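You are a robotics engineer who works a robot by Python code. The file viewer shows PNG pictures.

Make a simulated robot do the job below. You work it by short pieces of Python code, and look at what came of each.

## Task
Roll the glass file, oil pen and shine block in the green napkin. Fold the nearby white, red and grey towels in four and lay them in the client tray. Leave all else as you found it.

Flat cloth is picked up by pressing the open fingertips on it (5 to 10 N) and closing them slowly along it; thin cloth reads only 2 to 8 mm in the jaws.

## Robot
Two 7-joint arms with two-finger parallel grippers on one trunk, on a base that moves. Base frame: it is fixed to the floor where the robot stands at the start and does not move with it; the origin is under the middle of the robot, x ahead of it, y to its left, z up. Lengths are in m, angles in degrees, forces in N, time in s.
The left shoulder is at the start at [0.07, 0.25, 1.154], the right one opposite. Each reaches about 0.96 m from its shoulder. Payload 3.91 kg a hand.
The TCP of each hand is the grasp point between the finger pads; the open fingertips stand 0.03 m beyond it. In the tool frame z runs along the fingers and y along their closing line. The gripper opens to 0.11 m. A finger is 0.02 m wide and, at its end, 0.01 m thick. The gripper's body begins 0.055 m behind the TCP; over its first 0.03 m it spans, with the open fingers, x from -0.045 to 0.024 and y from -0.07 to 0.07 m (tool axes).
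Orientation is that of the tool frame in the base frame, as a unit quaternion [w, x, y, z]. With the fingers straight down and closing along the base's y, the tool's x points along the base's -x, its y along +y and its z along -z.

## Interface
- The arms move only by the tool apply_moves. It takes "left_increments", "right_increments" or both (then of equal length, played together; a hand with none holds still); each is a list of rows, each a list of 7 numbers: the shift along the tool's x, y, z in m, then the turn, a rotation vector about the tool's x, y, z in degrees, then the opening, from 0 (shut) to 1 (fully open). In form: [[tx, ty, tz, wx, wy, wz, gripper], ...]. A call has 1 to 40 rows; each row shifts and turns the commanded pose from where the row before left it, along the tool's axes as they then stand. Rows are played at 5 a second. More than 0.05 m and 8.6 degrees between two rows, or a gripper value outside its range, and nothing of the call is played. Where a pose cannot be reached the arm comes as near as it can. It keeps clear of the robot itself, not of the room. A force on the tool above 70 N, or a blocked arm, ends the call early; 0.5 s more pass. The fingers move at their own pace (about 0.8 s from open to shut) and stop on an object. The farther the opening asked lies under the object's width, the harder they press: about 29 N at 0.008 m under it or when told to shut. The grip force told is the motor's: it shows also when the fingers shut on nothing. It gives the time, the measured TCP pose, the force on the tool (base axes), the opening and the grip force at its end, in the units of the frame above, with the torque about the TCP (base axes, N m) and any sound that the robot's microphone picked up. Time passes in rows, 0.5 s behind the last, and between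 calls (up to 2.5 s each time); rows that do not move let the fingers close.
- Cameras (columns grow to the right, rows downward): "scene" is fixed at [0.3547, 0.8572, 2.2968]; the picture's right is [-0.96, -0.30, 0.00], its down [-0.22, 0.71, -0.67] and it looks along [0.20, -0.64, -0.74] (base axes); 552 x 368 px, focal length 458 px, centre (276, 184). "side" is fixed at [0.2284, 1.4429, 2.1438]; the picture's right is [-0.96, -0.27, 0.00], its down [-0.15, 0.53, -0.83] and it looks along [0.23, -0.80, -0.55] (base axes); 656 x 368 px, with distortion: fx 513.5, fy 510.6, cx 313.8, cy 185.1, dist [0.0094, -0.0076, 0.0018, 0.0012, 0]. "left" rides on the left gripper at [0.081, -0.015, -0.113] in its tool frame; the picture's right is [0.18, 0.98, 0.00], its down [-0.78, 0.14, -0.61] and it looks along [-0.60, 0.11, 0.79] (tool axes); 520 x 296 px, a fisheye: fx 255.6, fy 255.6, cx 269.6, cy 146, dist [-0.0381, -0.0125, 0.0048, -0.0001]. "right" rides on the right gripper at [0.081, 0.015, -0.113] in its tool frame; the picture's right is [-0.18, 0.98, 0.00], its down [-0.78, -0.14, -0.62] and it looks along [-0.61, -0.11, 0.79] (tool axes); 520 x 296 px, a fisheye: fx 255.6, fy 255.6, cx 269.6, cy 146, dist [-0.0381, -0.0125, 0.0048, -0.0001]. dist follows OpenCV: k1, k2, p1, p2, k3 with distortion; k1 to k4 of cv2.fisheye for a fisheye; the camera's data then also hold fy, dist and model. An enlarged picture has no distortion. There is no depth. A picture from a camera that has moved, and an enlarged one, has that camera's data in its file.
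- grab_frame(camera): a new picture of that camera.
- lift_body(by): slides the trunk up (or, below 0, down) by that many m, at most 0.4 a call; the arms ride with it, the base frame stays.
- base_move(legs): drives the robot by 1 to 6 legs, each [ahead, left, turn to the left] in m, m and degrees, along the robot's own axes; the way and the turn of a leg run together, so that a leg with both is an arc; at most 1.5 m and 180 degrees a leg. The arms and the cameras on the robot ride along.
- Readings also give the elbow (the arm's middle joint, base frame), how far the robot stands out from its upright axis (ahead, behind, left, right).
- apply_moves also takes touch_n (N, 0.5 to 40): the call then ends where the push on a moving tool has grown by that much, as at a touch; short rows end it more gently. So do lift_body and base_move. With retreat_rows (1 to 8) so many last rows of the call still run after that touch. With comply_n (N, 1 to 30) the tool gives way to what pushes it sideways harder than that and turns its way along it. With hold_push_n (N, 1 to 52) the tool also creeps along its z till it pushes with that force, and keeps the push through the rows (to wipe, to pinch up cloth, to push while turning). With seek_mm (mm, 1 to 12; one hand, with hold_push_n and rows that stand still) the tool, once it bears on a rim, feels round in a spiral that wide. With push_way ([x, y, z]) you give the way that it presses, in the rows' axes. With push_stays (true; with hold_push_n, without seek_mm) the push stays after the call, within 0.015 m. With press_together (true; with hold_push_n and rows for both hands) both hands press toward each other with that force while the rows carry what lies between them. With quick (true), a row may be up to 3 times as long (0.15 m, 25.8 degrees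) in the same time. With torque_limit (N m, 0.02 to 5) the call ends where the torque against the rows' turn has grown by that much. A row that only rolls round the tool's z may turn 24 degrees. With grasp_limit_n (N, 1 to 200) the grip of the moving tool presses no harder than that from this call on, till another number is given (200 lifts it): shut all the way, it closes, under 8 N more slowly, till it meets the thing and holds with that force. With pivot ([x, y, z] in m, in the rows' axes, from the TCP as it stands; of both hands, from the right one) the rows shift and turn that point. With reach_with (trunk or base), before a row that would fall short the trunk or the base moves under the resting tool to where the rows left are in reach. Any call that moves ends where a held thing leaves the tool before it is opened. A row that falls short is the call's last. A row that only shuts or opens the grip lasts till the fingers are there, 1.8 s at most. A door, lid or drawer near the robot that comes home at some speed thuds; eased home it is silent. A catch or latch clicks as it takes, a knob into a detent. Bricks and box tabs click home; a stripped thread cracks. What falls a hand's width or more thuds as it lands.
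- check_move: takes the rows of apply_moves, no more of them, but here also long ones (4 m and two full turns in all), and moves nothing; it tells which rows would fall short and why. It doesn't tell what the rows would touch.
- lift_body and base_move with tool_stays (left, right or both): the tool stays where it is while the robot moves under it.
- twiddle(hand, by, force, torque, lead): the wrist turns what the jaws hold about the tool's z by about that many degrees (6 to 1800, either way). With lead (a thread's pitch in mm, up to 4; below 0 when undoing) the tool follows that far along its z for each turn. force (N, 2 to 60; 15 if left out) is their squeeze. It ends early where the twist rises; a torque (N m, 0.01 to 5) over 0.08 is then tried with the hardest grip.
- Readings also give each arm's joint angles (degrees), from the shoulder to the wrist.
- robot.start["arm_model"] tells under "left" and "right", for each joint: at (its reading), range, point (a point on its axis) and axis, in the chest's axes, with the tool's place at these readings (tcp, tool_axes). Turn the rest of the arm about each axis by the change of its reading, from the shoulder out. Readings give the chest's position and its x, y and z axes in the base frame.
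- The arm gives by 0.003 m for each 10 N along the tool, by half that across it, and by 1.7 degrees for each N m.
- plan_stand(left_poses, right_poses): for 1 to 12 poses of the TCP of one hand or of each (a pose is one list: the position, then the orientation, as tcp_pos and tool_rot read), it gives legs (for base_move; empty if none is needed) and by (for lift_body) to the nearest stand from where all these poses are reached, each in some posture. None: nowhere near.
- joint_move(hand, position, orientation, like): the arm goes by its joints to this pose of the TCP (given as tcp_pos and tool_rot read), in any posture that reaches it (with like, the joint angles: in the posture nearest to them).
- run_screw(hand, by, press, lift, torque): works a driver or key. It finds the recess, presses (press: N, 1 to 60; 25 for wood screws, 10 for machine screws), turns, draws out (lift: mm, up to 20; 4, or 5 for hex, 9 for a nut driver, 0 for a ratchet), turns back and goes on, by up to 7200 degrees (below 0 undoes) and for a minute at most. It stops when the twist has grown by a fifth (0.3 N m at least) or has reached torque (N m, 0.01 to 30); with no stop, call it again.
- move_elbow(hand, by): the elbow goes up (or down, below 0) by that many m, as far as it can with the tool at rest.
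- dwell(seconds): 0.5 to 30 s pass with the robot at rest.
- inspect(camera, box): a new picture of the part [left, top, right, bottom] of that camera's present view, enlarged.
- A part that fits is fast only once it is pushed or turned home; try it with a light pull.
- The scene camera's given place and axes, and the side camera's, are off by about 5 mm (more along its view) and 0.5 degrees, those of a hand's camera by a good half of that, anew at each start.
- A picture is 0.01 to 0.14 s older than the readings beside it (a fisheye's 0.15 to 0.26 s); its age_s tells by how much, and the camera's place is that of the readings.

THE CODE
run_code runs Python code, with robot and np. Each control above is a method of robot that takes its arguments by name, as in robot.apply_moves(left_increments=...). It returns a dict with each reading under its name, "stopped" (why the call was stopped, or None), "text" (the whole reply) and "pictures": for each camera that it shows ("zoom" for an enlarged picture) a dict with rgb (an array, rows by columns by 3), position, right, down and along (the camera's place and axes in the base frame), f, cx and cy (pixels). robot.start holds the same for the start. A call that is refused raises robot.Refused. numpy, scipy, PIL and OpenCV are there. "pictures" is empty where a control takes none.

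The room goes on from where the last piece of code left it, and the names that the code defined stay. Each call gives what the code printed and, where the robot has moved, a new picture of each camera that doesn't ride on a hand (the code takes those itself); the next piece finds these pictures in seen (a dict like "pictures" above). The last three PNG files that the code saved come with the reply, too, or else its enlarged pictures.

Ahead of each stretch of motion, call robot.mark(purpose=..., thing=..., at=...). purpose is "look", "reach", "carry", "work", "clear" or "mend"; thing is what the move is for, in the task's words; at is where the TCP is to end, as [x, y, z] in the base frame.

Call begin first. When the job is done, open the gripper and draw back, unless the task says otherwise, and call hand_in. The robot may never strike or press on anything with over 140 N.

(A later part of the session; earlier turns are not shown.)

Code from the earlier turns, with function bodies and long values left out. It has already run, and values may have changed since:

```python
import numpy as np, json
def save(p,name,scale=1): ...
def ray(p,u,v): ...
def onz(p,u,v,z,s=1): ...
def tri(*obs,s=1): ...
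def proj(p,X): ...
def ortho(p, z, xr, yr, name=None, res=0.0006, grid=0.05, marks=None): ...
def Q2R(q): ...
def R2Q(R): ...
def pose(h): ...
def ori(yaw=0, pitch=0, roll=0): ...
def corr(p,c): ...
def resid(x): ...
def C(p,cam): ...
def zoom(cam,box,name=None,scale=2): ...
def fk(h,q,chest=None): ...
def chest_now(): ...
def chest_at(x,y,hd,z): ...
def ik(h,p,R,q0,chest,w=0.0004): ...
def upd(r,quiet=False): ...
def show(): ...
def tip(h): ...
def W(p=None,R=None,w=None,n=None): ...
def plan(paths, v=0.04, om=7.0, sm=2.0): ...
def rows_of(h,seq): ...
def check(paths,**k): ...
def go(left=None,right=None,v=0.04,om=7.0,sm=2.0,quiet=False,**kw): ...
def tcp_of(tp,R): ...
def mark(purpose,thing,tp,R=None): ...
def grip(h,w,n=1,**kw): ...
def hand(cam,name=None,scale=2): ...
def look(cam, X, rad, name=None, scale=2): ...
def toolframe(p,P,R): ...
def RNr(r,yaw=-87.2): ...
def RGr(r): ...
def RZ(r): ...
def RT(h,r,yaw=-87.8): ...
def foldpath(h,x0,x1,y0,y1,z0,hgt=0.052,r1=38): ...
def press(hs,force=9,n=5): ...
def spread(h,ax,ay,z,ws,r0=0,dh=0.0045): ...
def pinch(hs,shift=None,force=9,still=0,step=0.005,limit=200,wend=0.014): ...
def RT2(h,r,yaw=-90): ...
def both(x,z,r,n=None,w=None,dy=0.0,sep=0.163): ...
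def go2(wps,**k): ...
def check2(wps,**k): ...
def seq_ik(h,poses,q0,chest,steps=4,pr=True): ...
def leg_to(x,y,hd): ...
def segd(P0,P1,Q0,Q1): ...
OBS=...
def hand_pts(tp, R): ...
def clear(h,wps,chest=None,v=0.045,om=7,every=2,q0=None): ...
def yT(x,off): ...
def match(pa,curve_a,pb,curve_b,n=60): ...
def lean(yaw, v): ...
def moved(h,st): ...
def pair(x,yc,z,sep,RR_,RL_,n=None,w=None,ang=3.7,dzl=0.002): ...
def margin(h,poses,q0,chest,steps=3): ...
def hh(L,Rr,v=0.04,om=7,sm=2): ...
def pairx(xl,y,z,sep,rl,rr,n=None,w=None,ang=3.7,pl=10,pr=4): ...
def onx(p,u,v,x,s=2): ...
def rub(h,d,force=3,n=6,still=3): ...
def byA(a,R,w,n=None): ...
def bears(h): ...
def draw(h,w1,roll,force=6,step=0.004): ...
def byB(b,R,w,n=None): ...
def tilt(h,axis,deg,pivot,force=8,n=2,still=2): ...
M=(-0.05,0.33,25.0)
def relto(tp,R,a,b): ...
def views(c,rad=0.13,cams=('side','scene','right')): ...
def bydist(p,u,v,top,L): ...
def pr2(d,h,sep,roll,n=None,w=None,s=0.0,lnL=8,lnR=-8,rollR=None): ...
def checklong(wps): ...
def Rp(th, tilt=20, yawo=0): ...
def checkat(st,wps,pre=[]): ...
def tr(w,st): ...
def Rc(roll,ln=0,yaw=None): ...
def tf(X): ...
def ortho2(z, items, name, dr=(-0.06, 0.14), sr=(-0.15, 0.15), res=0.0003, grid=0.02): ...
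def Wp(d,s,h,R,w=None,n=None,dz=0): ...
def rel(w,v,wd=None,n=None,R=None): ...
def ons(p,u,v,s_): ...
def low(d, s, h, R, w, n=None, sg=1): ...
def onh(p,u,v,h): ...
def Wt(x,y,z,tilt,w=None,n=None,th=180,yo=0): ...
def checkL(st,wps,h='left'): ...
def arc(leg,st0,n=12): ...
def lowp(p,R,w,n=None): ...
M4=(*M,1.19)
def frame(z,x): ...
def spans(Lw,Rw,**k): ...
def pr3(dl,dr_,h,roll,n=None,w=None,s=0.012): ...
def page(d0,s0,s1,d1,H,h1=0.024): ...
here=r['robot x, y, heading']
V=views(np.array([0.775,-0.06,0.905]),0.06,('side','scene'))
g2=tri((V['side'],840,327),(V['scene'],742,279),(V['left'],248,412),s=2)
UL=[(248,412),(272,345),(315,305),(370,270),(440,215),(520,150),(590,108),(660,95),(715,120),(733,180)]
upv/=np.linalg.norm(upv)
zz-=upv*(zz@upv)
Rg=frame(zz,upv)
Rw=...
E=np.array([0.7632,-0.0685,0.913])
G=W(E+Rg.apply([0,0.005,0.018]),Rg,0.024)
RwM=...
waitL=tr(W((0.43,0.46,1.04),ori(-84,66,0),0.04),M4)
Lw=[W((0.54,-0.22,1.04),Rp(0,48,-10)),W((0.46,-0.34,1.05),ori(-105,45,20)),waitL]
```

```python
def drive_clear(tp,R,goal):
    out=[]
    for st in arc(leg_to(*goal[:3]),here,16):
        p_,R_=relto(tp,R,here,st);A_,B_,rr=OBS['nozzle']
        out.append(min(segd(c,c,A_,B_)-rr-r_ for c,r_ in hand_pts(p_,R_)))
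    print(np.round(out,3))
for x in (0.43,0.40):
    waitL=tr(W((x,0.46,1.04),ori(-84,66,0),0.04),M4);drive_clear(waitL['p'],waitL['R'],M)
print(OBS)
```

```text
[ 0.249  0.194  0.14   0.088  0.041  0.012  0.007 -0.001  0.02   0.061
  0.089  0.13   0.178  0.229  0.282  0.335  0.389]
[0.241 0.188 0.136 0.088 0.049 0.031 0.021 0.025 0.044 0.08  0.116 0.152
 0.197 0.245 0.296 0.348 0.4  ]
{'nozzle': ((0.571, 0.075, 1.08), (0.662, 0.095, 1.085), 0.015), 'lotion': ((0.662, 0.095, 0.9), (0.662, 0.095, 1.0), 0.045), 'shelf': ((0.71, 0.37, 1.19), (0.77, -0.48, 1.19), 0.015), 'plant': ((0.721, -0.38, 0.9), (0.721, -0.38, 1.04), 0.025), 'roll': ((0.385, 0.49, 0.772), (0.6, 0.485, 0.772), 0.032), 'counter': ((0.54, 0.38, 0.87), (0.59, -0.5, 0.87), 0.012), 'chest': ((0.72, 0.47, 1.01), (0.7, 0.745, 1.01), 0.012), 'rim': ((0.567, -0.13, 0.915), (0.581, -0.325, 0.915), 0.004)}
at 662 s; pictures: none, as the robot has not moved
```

```python
waitL=tr(W((0.385,0.45,1.05),ori(-68,62,0),0.04),M4);drive_clear(waitL['p'],waitL['R'],M)
drive_clear(tip('right'),pose('right')[1],M)
Lw=[W((0.53,-0.22,1.04),Rp(0,48,-8)),W((0.45,-0.32,1.05),ori(-98,42,20)),waitL]
c_=check({'left':Lw});clear('left',Lw)
```

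```text
[0.267 0.221 0.179 0.142 0.113 0.091 0.071 0.065 0.082 0.108 0.125 0.158
 0.199 0.246 0.295 0.345 0.397]
[0.821 0.769 0.716 0.664 0.611 0.559 0.507 0.455 0.403 0.353 0.303 0.255
 0.21  0.17  0.139 0.112 0.092]
17 rows: every row is in reach
end q [ 46.  26. -46. 122.  83. -66. -19.] joint margin 15.0
   nozzle (np.float64(0.114), 'fore', 0, array([0.357, 0.173, 1.067]))
   lotion (np.float64(0.174), 'hand', 0, array([0.357, 0.173, 1.067]))
   shelf (np.float64(0.167), 'hand', 0, array([0.357, 0.173, 1.067]))
   plant (np.float64(0.185), 'hand', 0, array([0.357, 0.173, 1.067]))
   roll (np.float64(0.332), 'upper', 12, array([0.339, 0.124, 0.981]))
   counter (np.float64(0.111), 'hand', 0, array([0.357, 0.173, 1.067]))
   chest (np.float64(0.401), 'upper', 2, array([0.371, 0.159, 1.081]))
   rim (np.float64(0.081), 'hand', 0, array([0.357, 0.173, 1.067]))
at 662 s; pictures: scene, side
```

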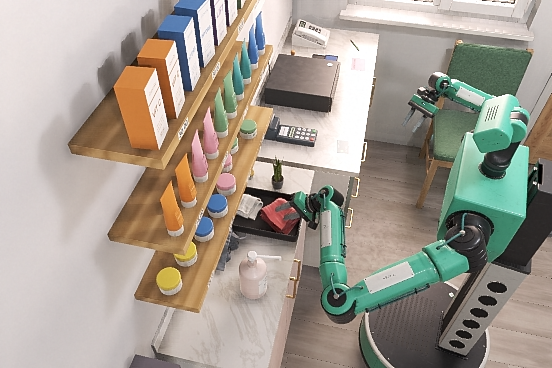

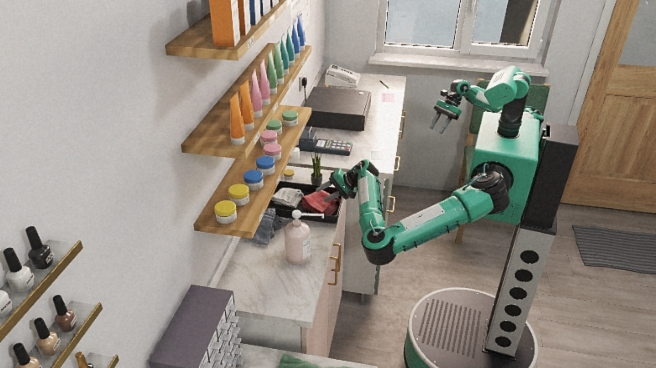

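```python
mark('clear','red towel',waitL['p'],waitL['R'])
r=go(left=Lw,quiet=True);print(r['stopped'])
mark('reach','grey towel',G['p'],G['R'])
r=robot.base_move(legs=[leg_to(*M)]);upd(r);here=r['robot x, y, heading']
check({'right':RwM+[G]});clear('right',RwM+[G])
V=views(np.array([0.72,-0.2,0.90]),0.16,('side','scene'))
```

```text
None
t 669.1 stopped None base [-0.0505, 0.3253, 24.6] chest z 1.1911
left tip [0.3845 0.4497 1.0519] z [ 0.33 -0.82 -0.47] y [ 0.93  0.37 -0.  ] F [1.0, 0.4, 0.2] w 0.0411 gf 0.1 q [46.7, 26.3, -45.9, 122.6, 83.4, -65.8, -18.3] elb [0.088, 0.845, 0.9511]
right tip [0.4246 0.1056 1.0512] z [ 0.05  0.62 -0.79] y [1.   0.03 0.08] F [0.2, 0.1, 0.0] w 0.0395 gf 0.0 q [131.5, 118.0, -111.1, 134.8, -67.9, 84.2, -44.1] elb [0.1581, -0.254, 1.073]
20 rows: every row is in reach
end q [ 126.   90. -147.   82.  -59.   26.  -62.] joint margin 0.0
   nozzle (np.float64(0.095), 'hand', 0, array([ 0.16 , -0.256,  1.072]))
   lotion (np.float64(0.088), 'hand', 18, array([ 0.305, -0.229,  1.184]))
   shelf (np.float64(0.063), 'hand', 16, array([ 0.258, -0.247,  1.14 ]))
   plant (np.float64(0.138), 'hand', 12, array([ 0.199, -0.255,  1.093]))
   roll (np.float64(0.444), 'hand', 0, array([ 0.16 , -0.256,  1.072]))
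   counter (np.float64(0.094), 'hand', 16, array([ 0.258, -0.247,  1.14 ]))
   chest (np.float64(0.455), 'hand', 0, array([ 0.16 , -0.256,  1.072]))
   rim (np.float64(0.073), 'hand', 16, array([ 0.258, -0.247,  1.14 ]))
at 669 s; pictures: scene, side, a.png, b.png
```

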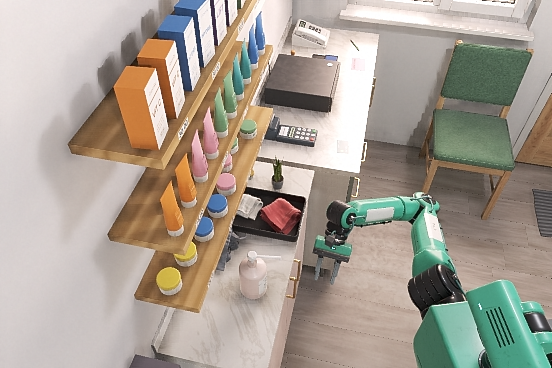

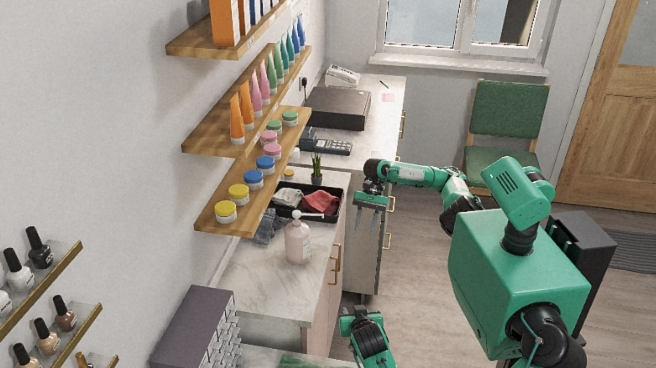

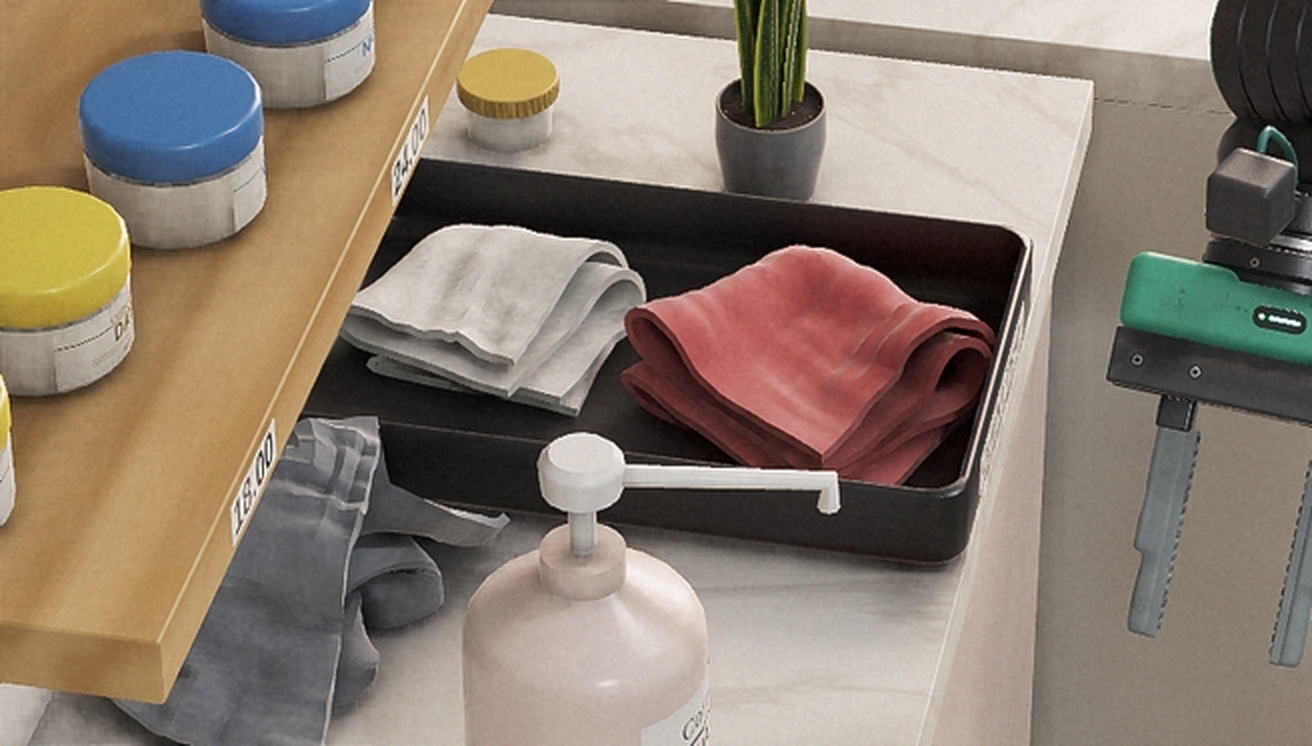

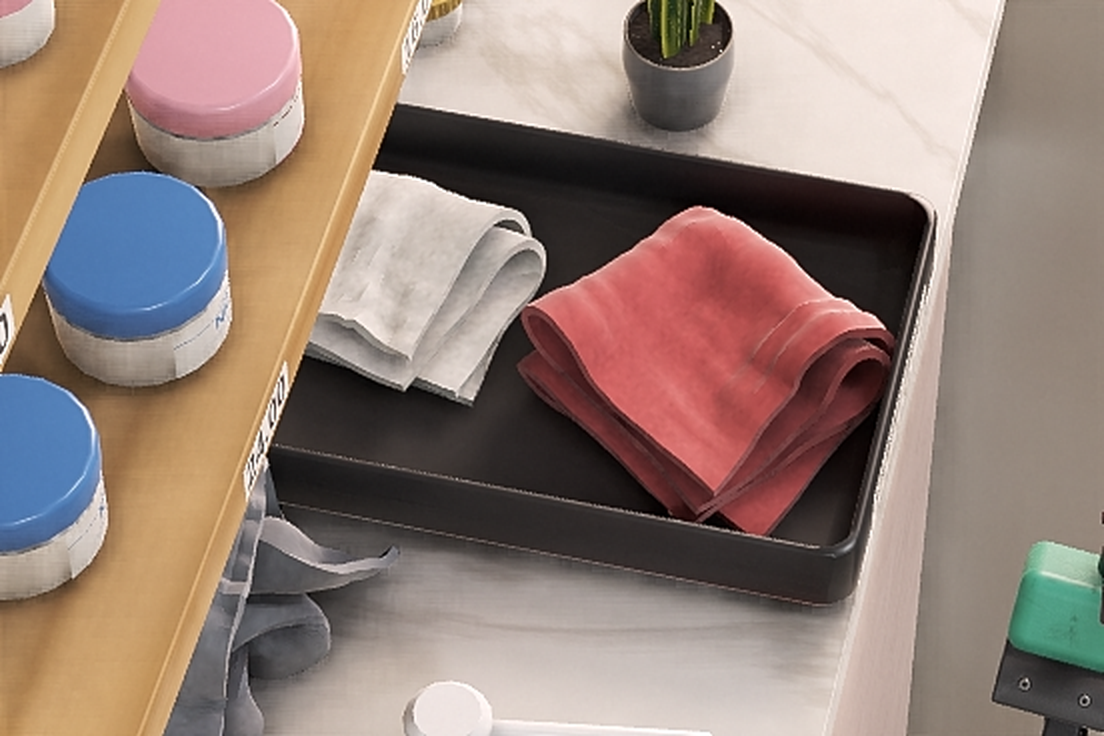

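```python
mark('reach','grey towel',G['p'],G['R'])
r=go(right=RwM)
V=views(np.array([0.765,-0.07,0.912]),0.05,('side','scene','right'))
```

```text
t 674.0 stopped None base [-0.0505, 0.3253, 24.6] chest z 1.1913
left tip [0.3845 0.4491 1.0518] z [ 0.33 -0.82 -0.47] y [ 0.93  0.37 -0.  ] F [0.8, 0.1, 0.1] w 0.0411 gf 0.1 q [46.6, 26.4, -45.9, 122.7, 83.4, -65.8, -18.3] elb [0.0881, 0.8461, 0.9509]
right tip [ 0.7408 -0.0883  0.9437] z [ 0.62  0.39 -0.68] y [ 0.73 -0.6   0.31] F [0.3, 0.2, 0.4] w 0.0306 gf 0.2 q [124.4, 101.4, -130.9, 88.9, -75.9, 39.0, -53.7] elb [0.242, -0.2511, 1.144]
  > right joints allow a turn about the tool's z of: [230.0, -120.0]
at 674 s; pictures: scene, side, a.png, b.png, c.png
```

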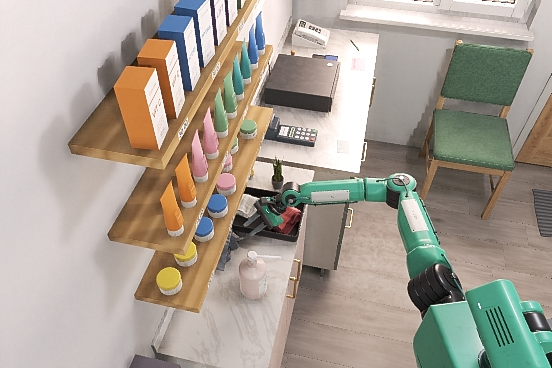

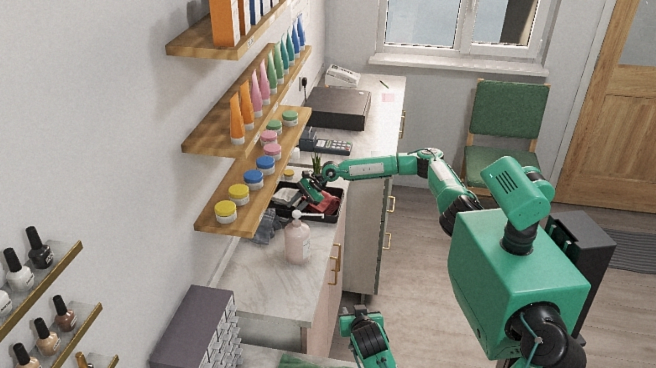

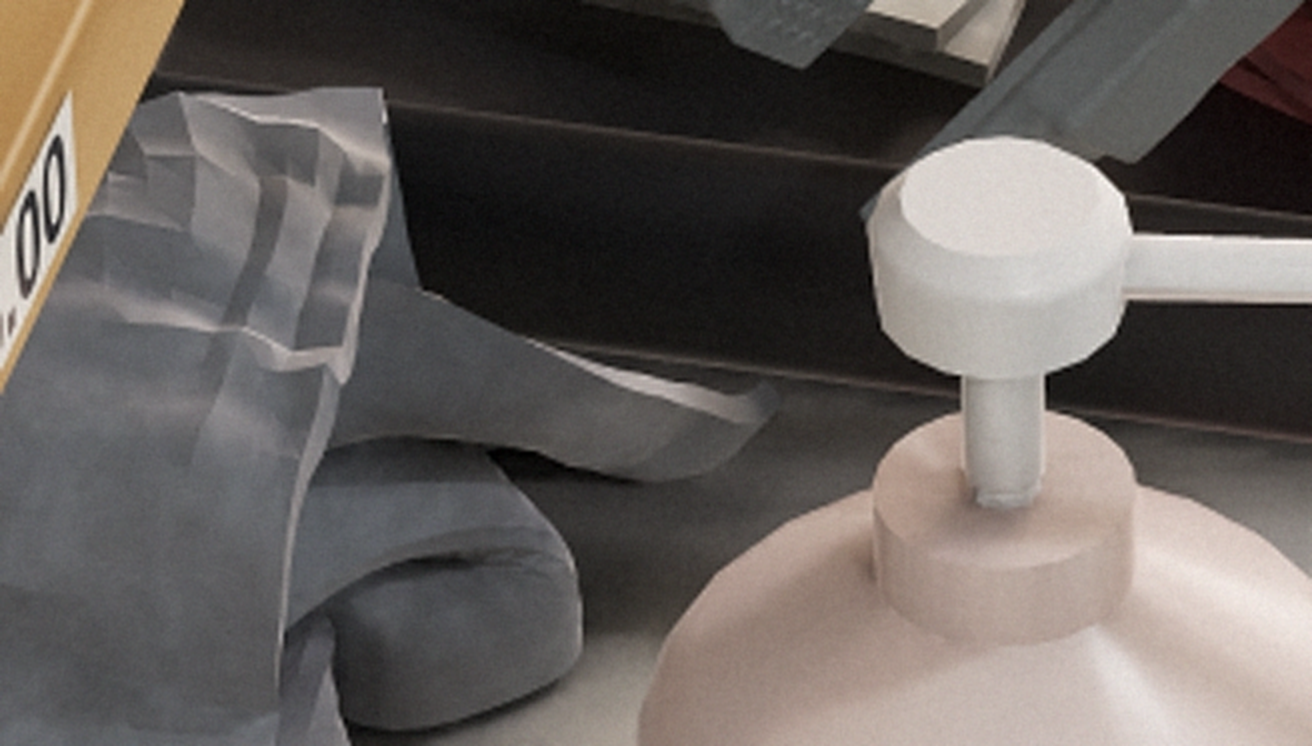

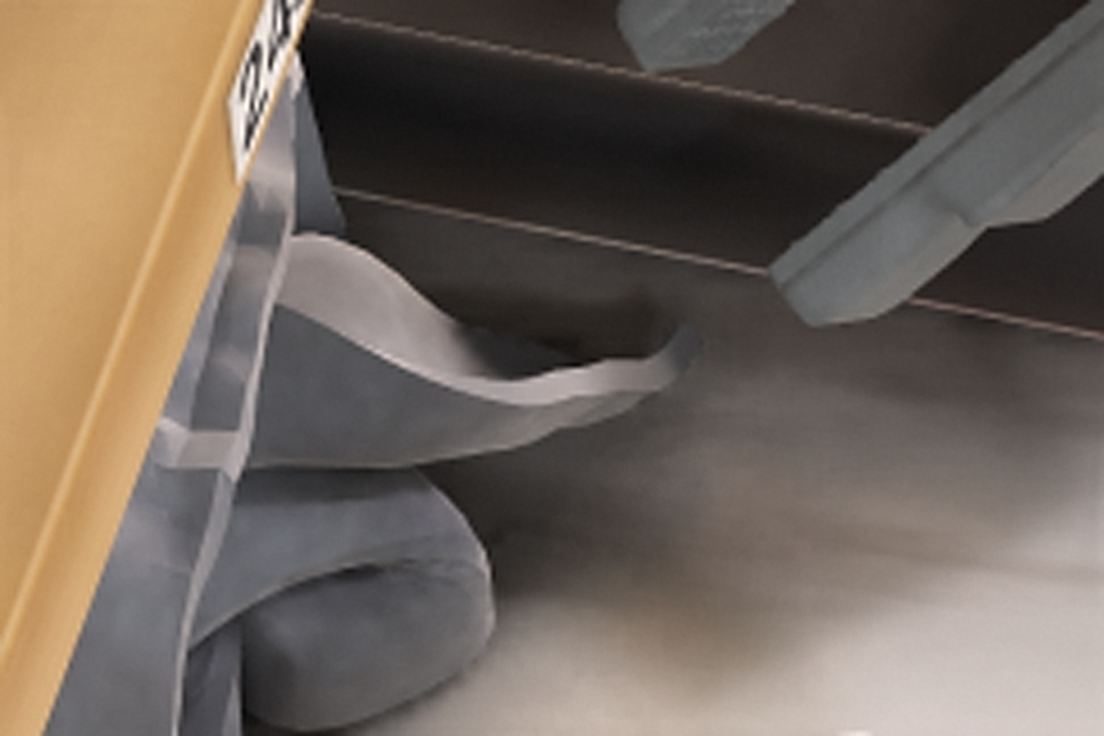

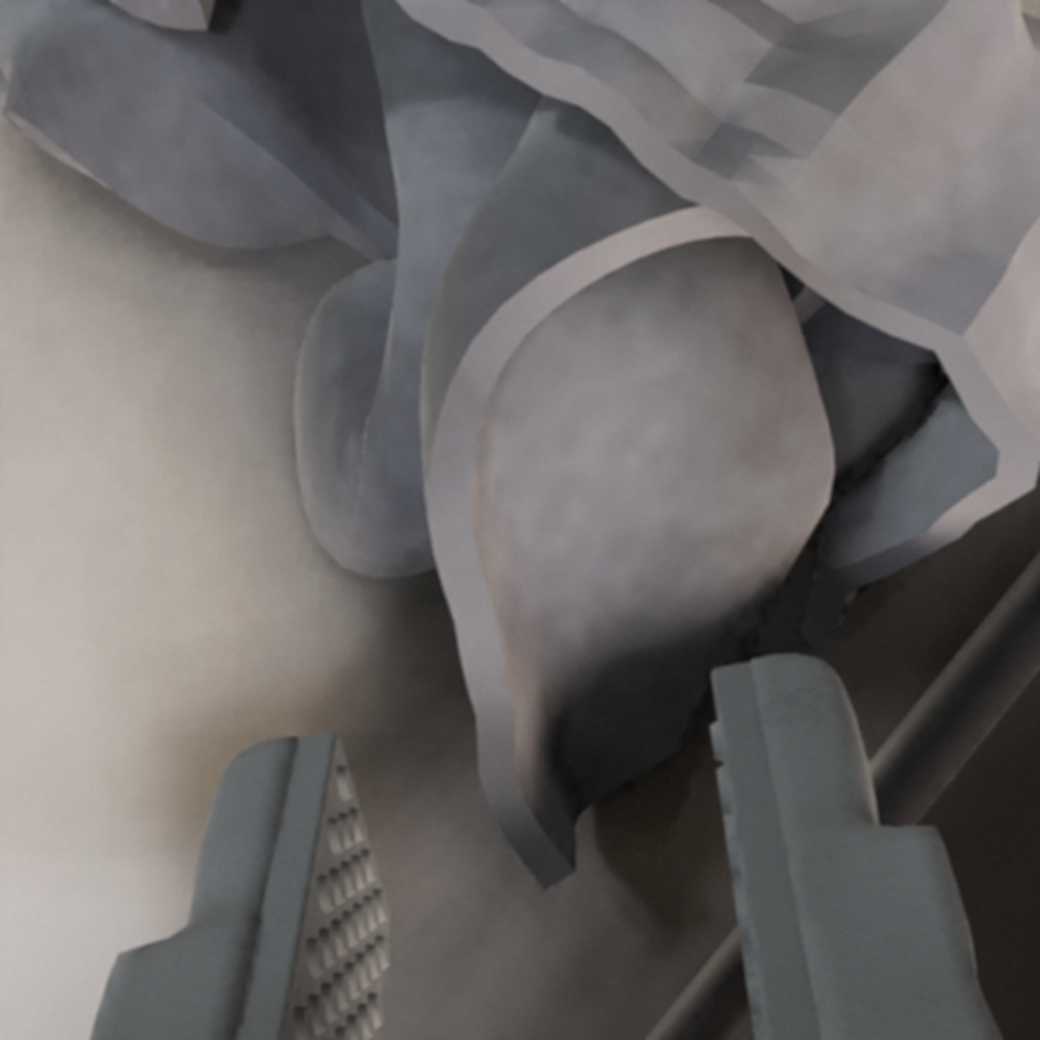

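```python
pR,RR=pose('right');tR=tip('right');T_=lambda X:RR.inv().apply(X-tR).round(4)
g=tri((V['side'],772,390),(V['scene'],695,333),(V['right'],561,878),s=2);print(g,T_(g[0]))
UR=[(561,878),(515,810),(498,740),(478,620),(456,530),(458,430),(490,350),(550,290),(640,243),(720,222)]
u=match(V['side'],[(735,408),(690,395),(640,382),(590,364),(540,343)],V['right'],UR);print([T_(x) for x in u])
u=match(V['scene'],[(660,372),(600,375),(540,390),(480,388)],V['right'],UR);print([T_(x) for x in u])
F=tri((V['scene'],768,268),(V['side'],860,210),(V['right'],335,736),s=2);print('finger',F,T_(F[0]))
u=match(V['scene'],[(590,362),(540,345),(480,328),(440,310),(390,265)],V['right'],[(580,815),(640,780),(700,735),(760,620),(800,555),(833,490),(825,400),(790,300)]);print([T_(x) for x in u])
```

```text
(array([ 0.7546, -0.0939,  0.8938]), [0.0031, 0.0023, 0.0053]) [-0.0328 -0.0022  0.0403]
(735, 408) [487. 672.] (array([ 0.7557, -0.0734,  0.9074]), [0.0001, 0.0001])
(690, 395) [467. 576.] (array([ 0.7594, -0.0658,  0.9144]), [0.0002, 0.0002])
(640, 382) [457. 466.] (array([ 0.7641, -0.0583,  0.9213]), [0.0, 0.0])
(590, 364) [476. 385.] (array([ 0.7698, -0.0548,  0.9257]), [0.0002, 0.0002])
(540, 343) [522. 318.] (array([ 0.7767, -0.0538,  0.9287]), [0.0, 0.0])
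[array([-0.0094, -0.0095,  0.0399]), array([ 0.0016, -0.0092,  0.0403]), array([ 0.0126, -0.0081,  0.0415]), array([ 0.0197, -0.0047,  0.0434]), array([0.0244, 0.0007, 0.046 ])]
(660, 372) [487. 672.] (array([ 0.754 , -0.074 ,  0.9118]), [0.0, 0.0])
(600, 375) [457. 535.] (array([ 0.7583, -0.0637,  0.9228]), [0.0002, 0.0002])
(540, 390) [458. 438.] (array([ 0.7645, -0.0573,  0.9253]), [0.0001, 0.0001])
(480, 388) [486. 359.] (array([ 0.7718, -0.054 ,  0.9271]), [0.0001, 0.0001])
[array([-0.0073, -0.009 ,  0.0356]), array([ 0.0083, -0.0086,  0.0348]), array([ 0.0162, -0.0071,  0.0394]), array([ 0.0218, -0.0033,  0.0439])]
finger (array([ 0.7339, -0.0723,  0.945 ]), [0.0025, 0.0028, 0.0053]) [ 0.01   -0.0143  0.0012]
(590, 362) [660. 765.] (array([ 0.7725, -0.0932,  0.8812]), [0.0003, 0.0003])
(540, 345) [706. 723.] (array([ 0.7803, -0.0937,  0.8816]), [0.0001, 0.0001])
(480, 328) [740. 658.] (array([ 0.7879, -0.0912,  0.8857]), [0.0002, 0.0002])
(440, 310) [770. 603.] (array([ 0.793 , -0.0892,  0.8907]), [0.0001, 0.0001])
(390, 265) [817. 521.] (array([ 0.7988, -0.0869,  0.9019]), [0.0001, 0.0001])
[array([-0.0355,  0.0066,  0.0603]), array([-0.0333,  0.0127,  0.0646]), array([-0.0267,  0.0181,  0.0675]), array([-0.0205,  0.0222,  0.068 ]), array([-0.0098,  0.0285,  0.0648])]
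at 674 s; pictures: none, as the robot has not moved
```

```python
G=W(tR+RR.apply([-0.0075,-0.0035,0.0575]),RR,0.022)
wps=[W(tR+RR.apply([-0.0075,-0.005,0.03]),RR,0.026),G]
r=go(right=wps,v=0.02,sm=1,quiet=True);print(r['stopped'],r['right_wrist_force'])
r=grip('right',0)
V=views(G['p'],0.05,('side','scene','right'))
```

```text
None [0.3, 0.2, 0.4]
t 675.8 stopped None base [-0.0505, 0.3253, 24.6] chest z 1.1916
left tip [0.3846 0.4492 1.0518] z [ 0.33 -0.82 -0.47] y [ 0.93  0.37 -0.  ] F [0.8, 0.0, 0.2] w 0.0411 gf 0.0 q [46.6, 26.4, -45.9, 122.8, 83.4, -65.8, -18.3] elb [0.0869, 0.846, 0.9509]
right tip [ 0.7715 -0.0695  0.8977] z [ 0.62  0.39 -0.68] y [ 0.73 -0.6   0.31] F [0.3, 0.2, 0.5] w 0.0029 gf 29.4 q [113.9, 91.5, -134.6, 82.9, -59.8, 26.2, -62.4] elb [0.294, -0.2329, 1.18]
  > right joints allow a turn about the tool's z of: [230.0, -110.0]
at 676 s; pictures: scene, side, a.png, b.png, c.png
```

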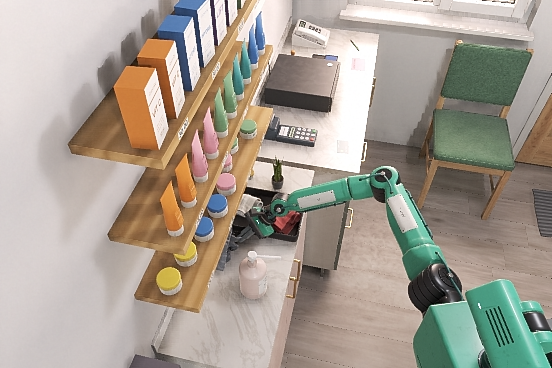

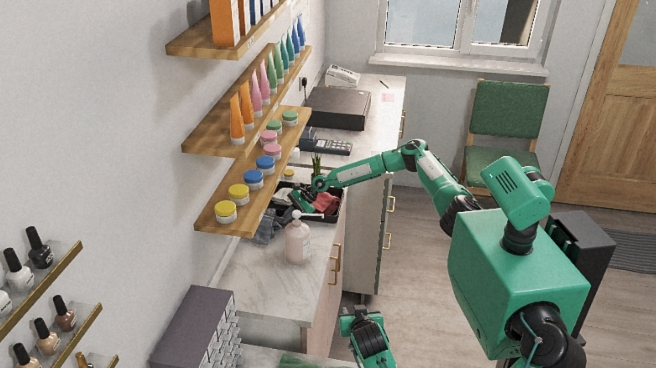

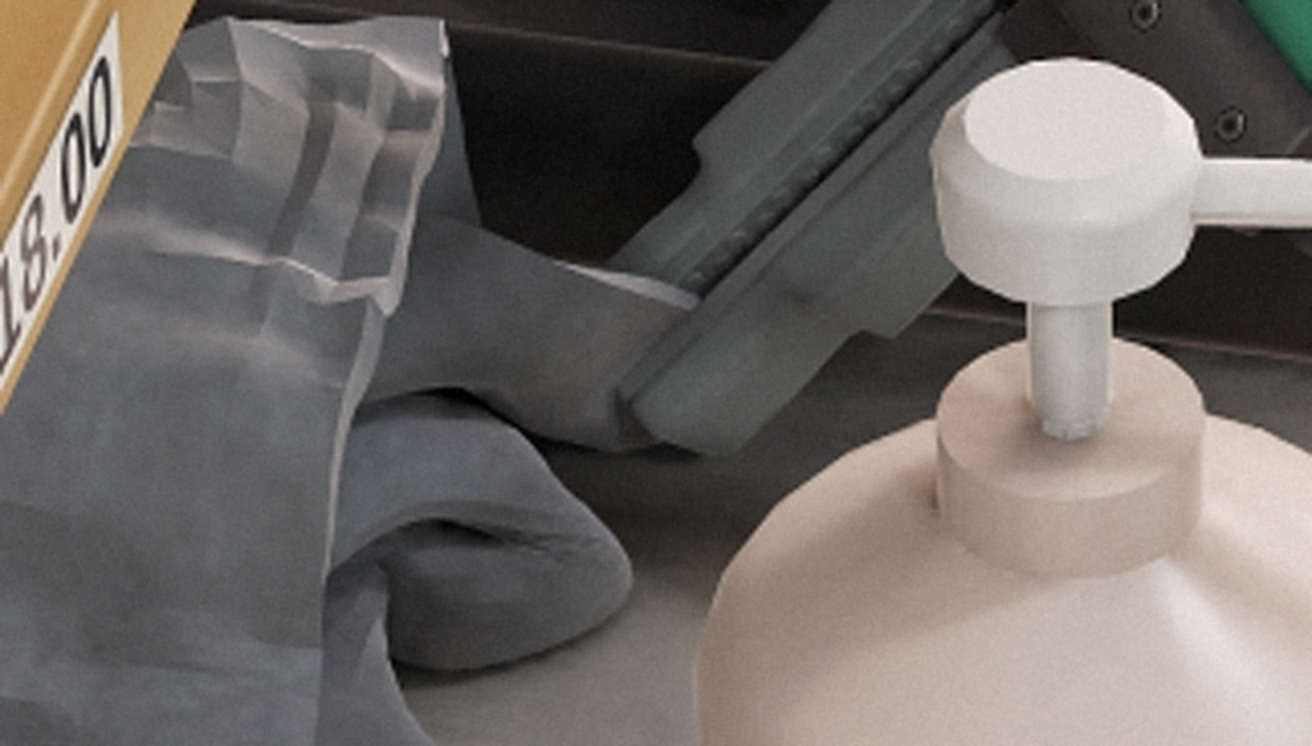

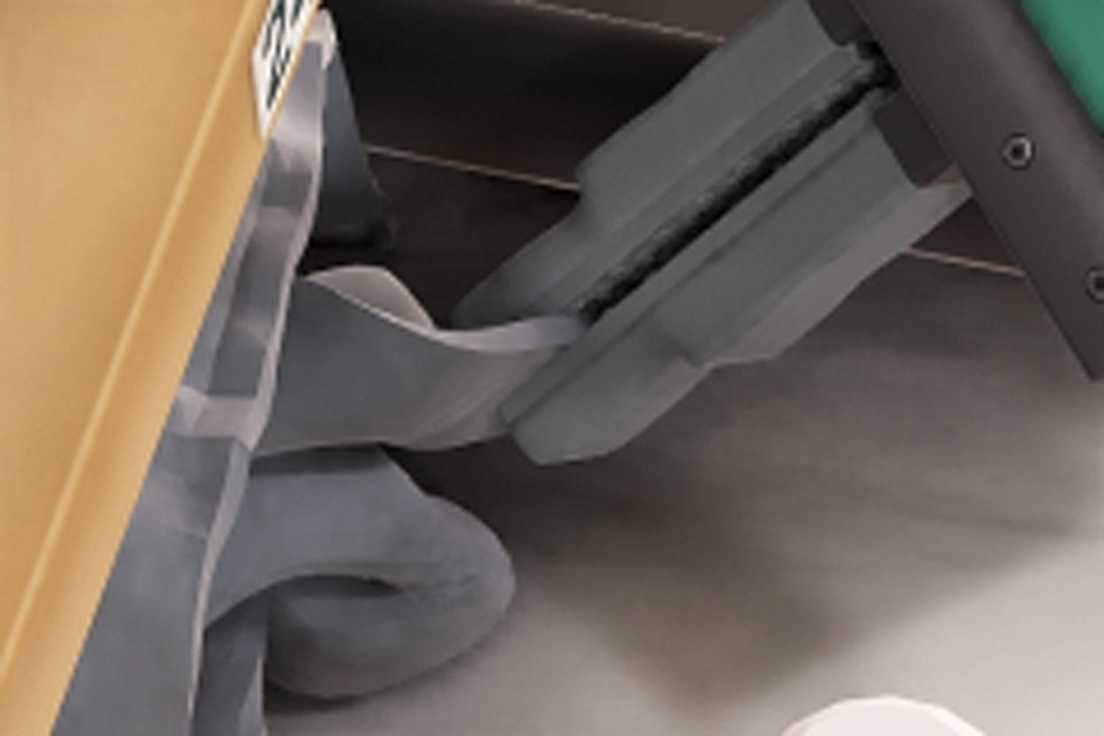

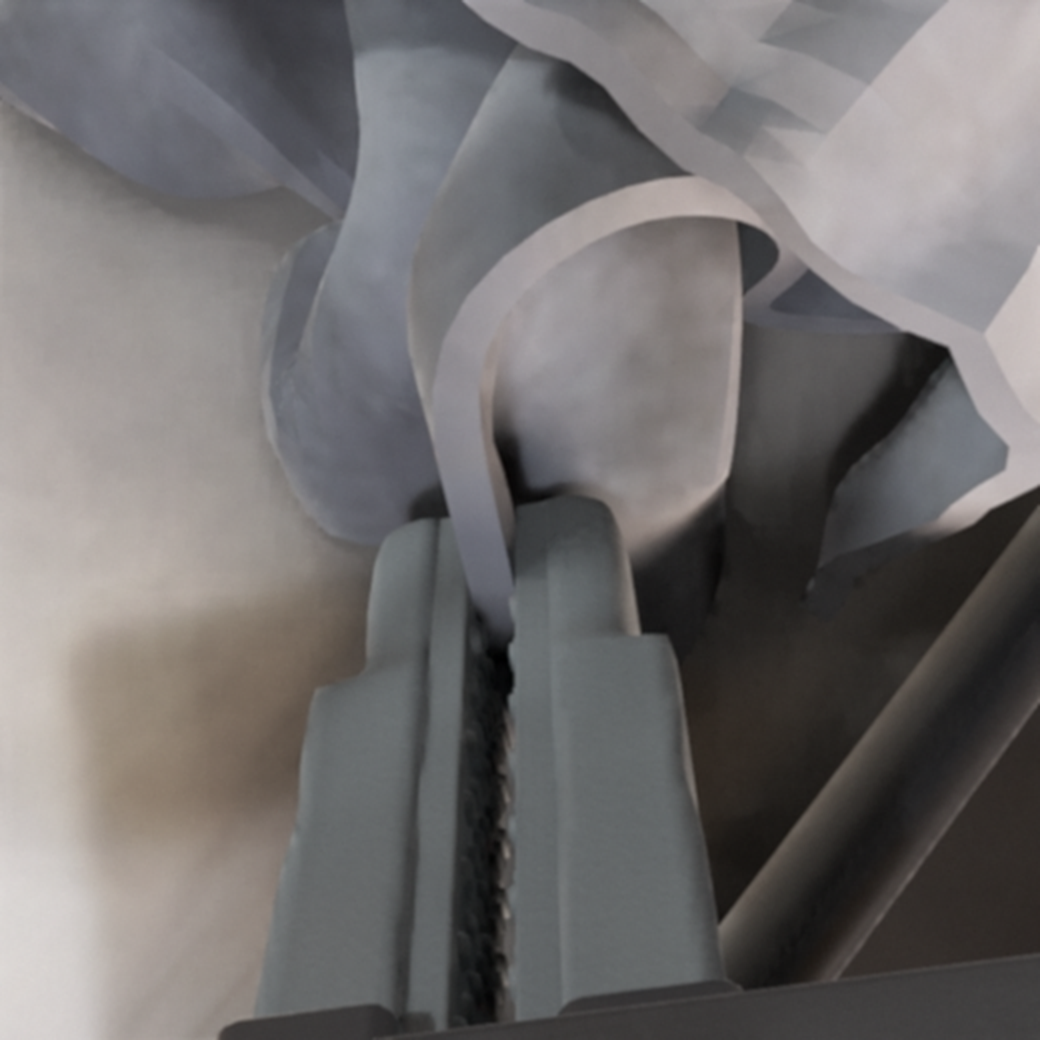

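```python
Rw=[W((0.735,-0.062,0.955),RR),W((0.685,-0.05,1.07),ori(-68,-25,22)),W((0.645,-0.05,1.19),ori(-70,-8,15)),W((0.61,-0.05,1.27),ori(-70,5,10))]
c_=check({'right':Rw},v=0.03);clear('right',Rw)
mark('carry','grey towel',Rw[-1]['p'],Rw[-1]['R'])
if 'every row' in c_['text']:
    r=go(right=Rw,v=0.03)
    V=views(np.array([0.64,-0.05,1.06]),0.21,('side','scene'));V['left']=hand('left','c.png',2)
```

```text
19 rows: every row is in reach
end q [ 169.   79. -134.   92.  -84.  115.  -77.] joint margin 0.0
   nozzle (np.float64(0.1), 'hand', 2, array([ 0.25 , -0.253,  1.159]))
   lotion (np.float64(0.09), 'hand', 0, array([ 0.289, -0.238,  1.176]))
   shelf (np.float64(0.015), 'hand', 10, array([ 0.291, -0.238,  1.186]))
   plant (np.float64(0.166), 'hand', 0, array([ 0.289, -0.238,  1.176]))
   roll (np.float64(0.524), 'upper', 0, array([ 0.289, -0.238,  1.176]))
   counter (np.float64(0.089), 'hand', 0, array([ 0.289, -0.238,  1.176]))
   chest (np.float64(0.489), 'hand', 0, array([ 0.289, -0.238,  1.176]))
   rim (np.float64(0.067), 'hand', 0, array([ 0.289, -0.238,  1.176]))
t 681.2 stopped None base [-0.0505, 0.3253, 24.5] chest z 1.1912
left tip [0.3846 0.4491 1.0518] z [ 0.33 -0.82 -0.47] y [ 0.93  0.37 -0.  ] F [0.9, 0.3, -0.3] w 0.0411 gf 0.0 q [46.7, 26.5, -46.0, 122.7, 83.4, -65.7, -18.2] elb [0.088, 0.8461, 0.9522]
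right tip [ 0.6101 -0.0484  1.2708] z [ 0.19 -0.02 -0.98] y [0.92 0.35 0.17] F [0.3, 0.1, -0.3] w 0.0029 gf 29.3 q [168.3, 78.8, -133.0, 92.2, -83.6, 115.6, -77.3] elb [0.311, -0.213, 1.2791]
  > right joints allow a turn about the tool's z of: [250.0, -90.0]
at 683 s; pictures: scene, side, a.png, b.png, c.png
```

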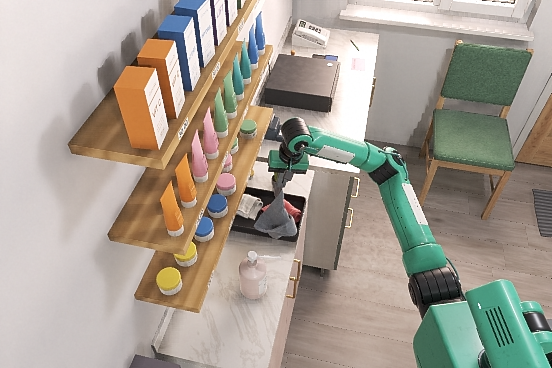

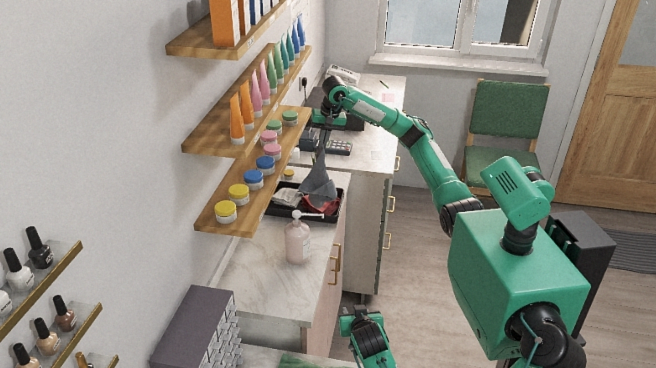

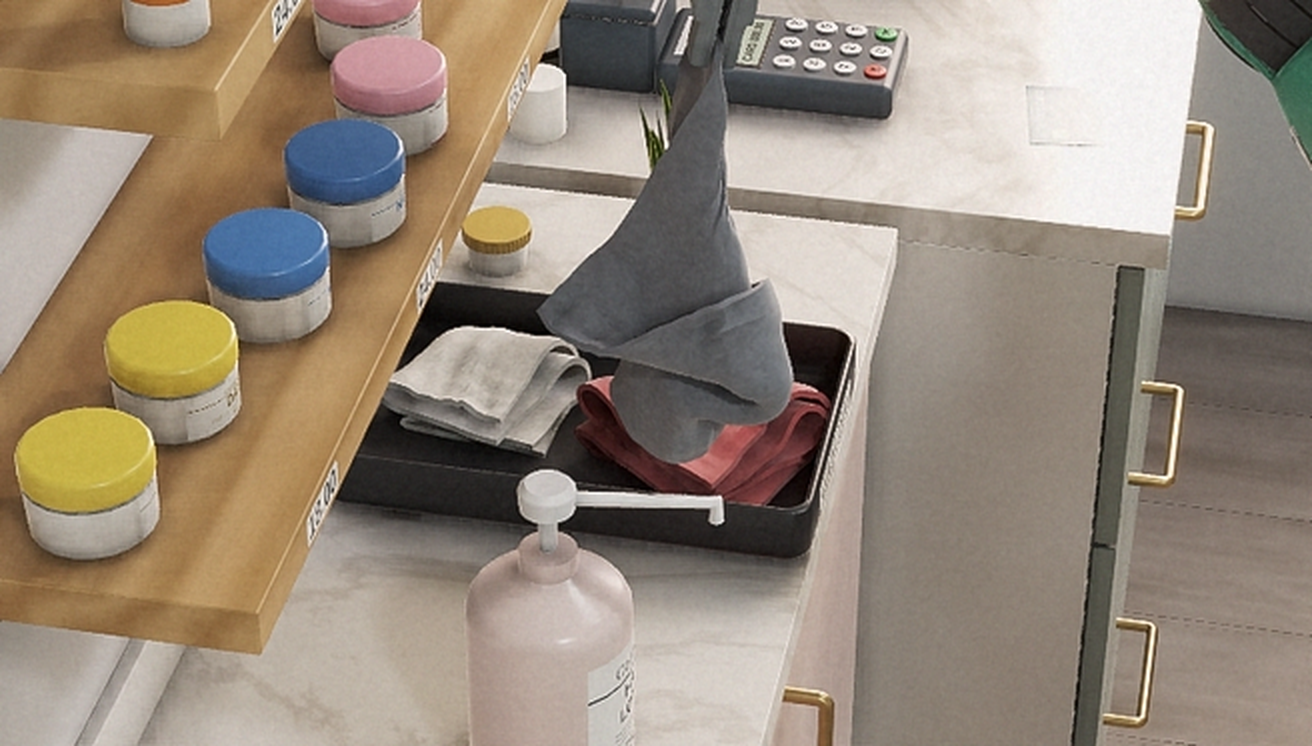

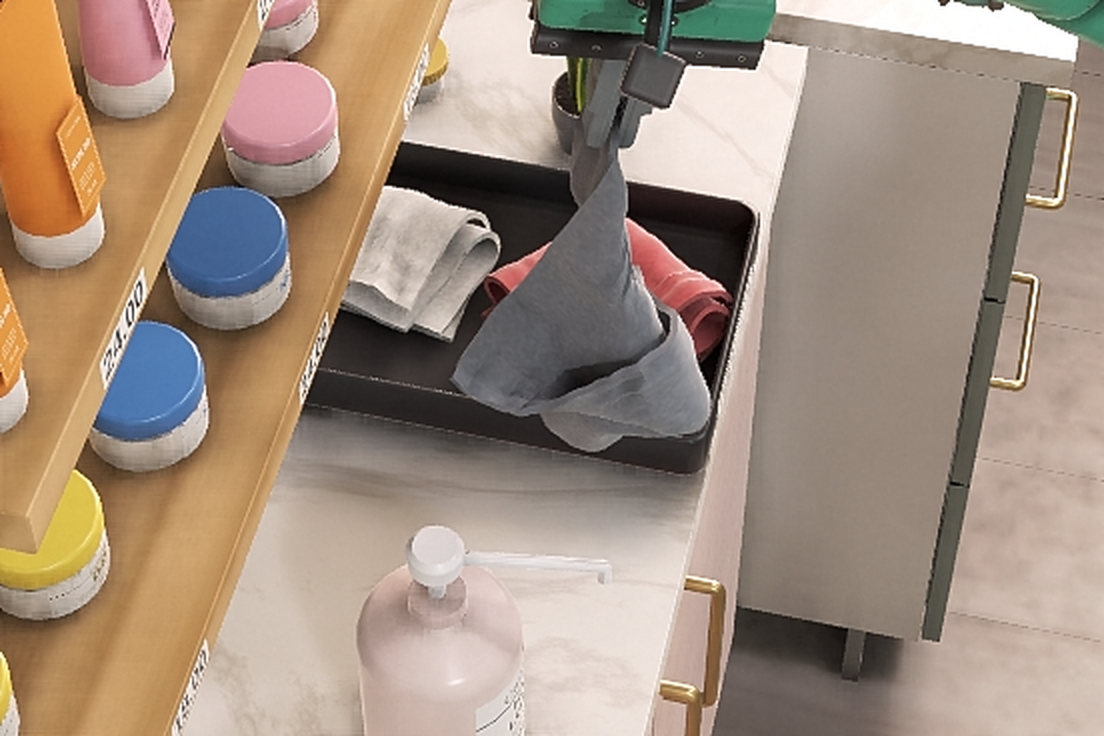

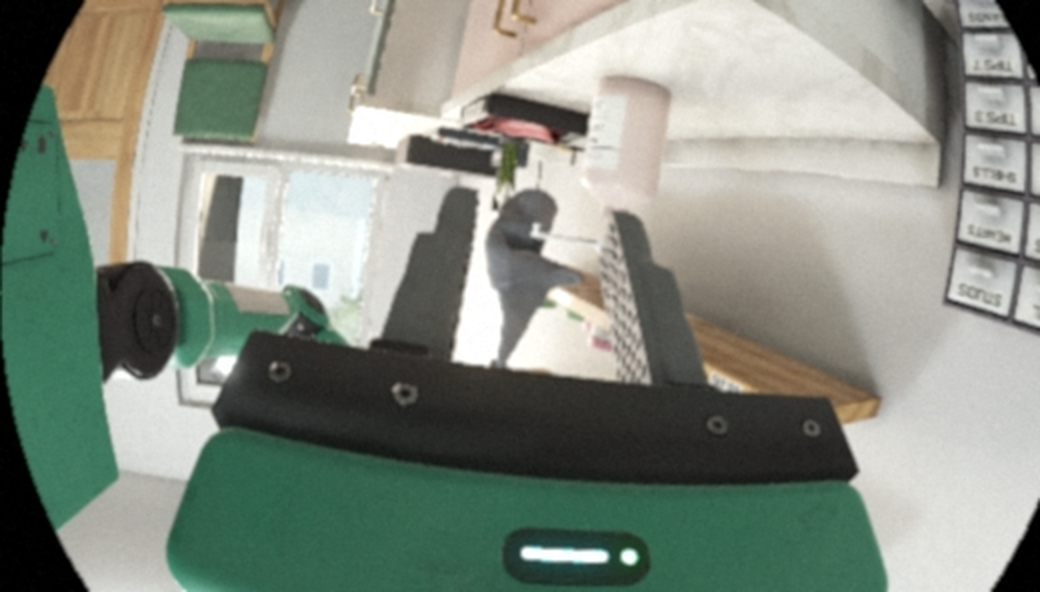

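```python
V=views(np.array([0.62,-0.04,1.13]),0.12,('side','scene'));V['left']=zoom('left',[225,85,305,190],'c.png',2)
```

```text
at 687 s; pictures: a.png, b.png, c.png
```

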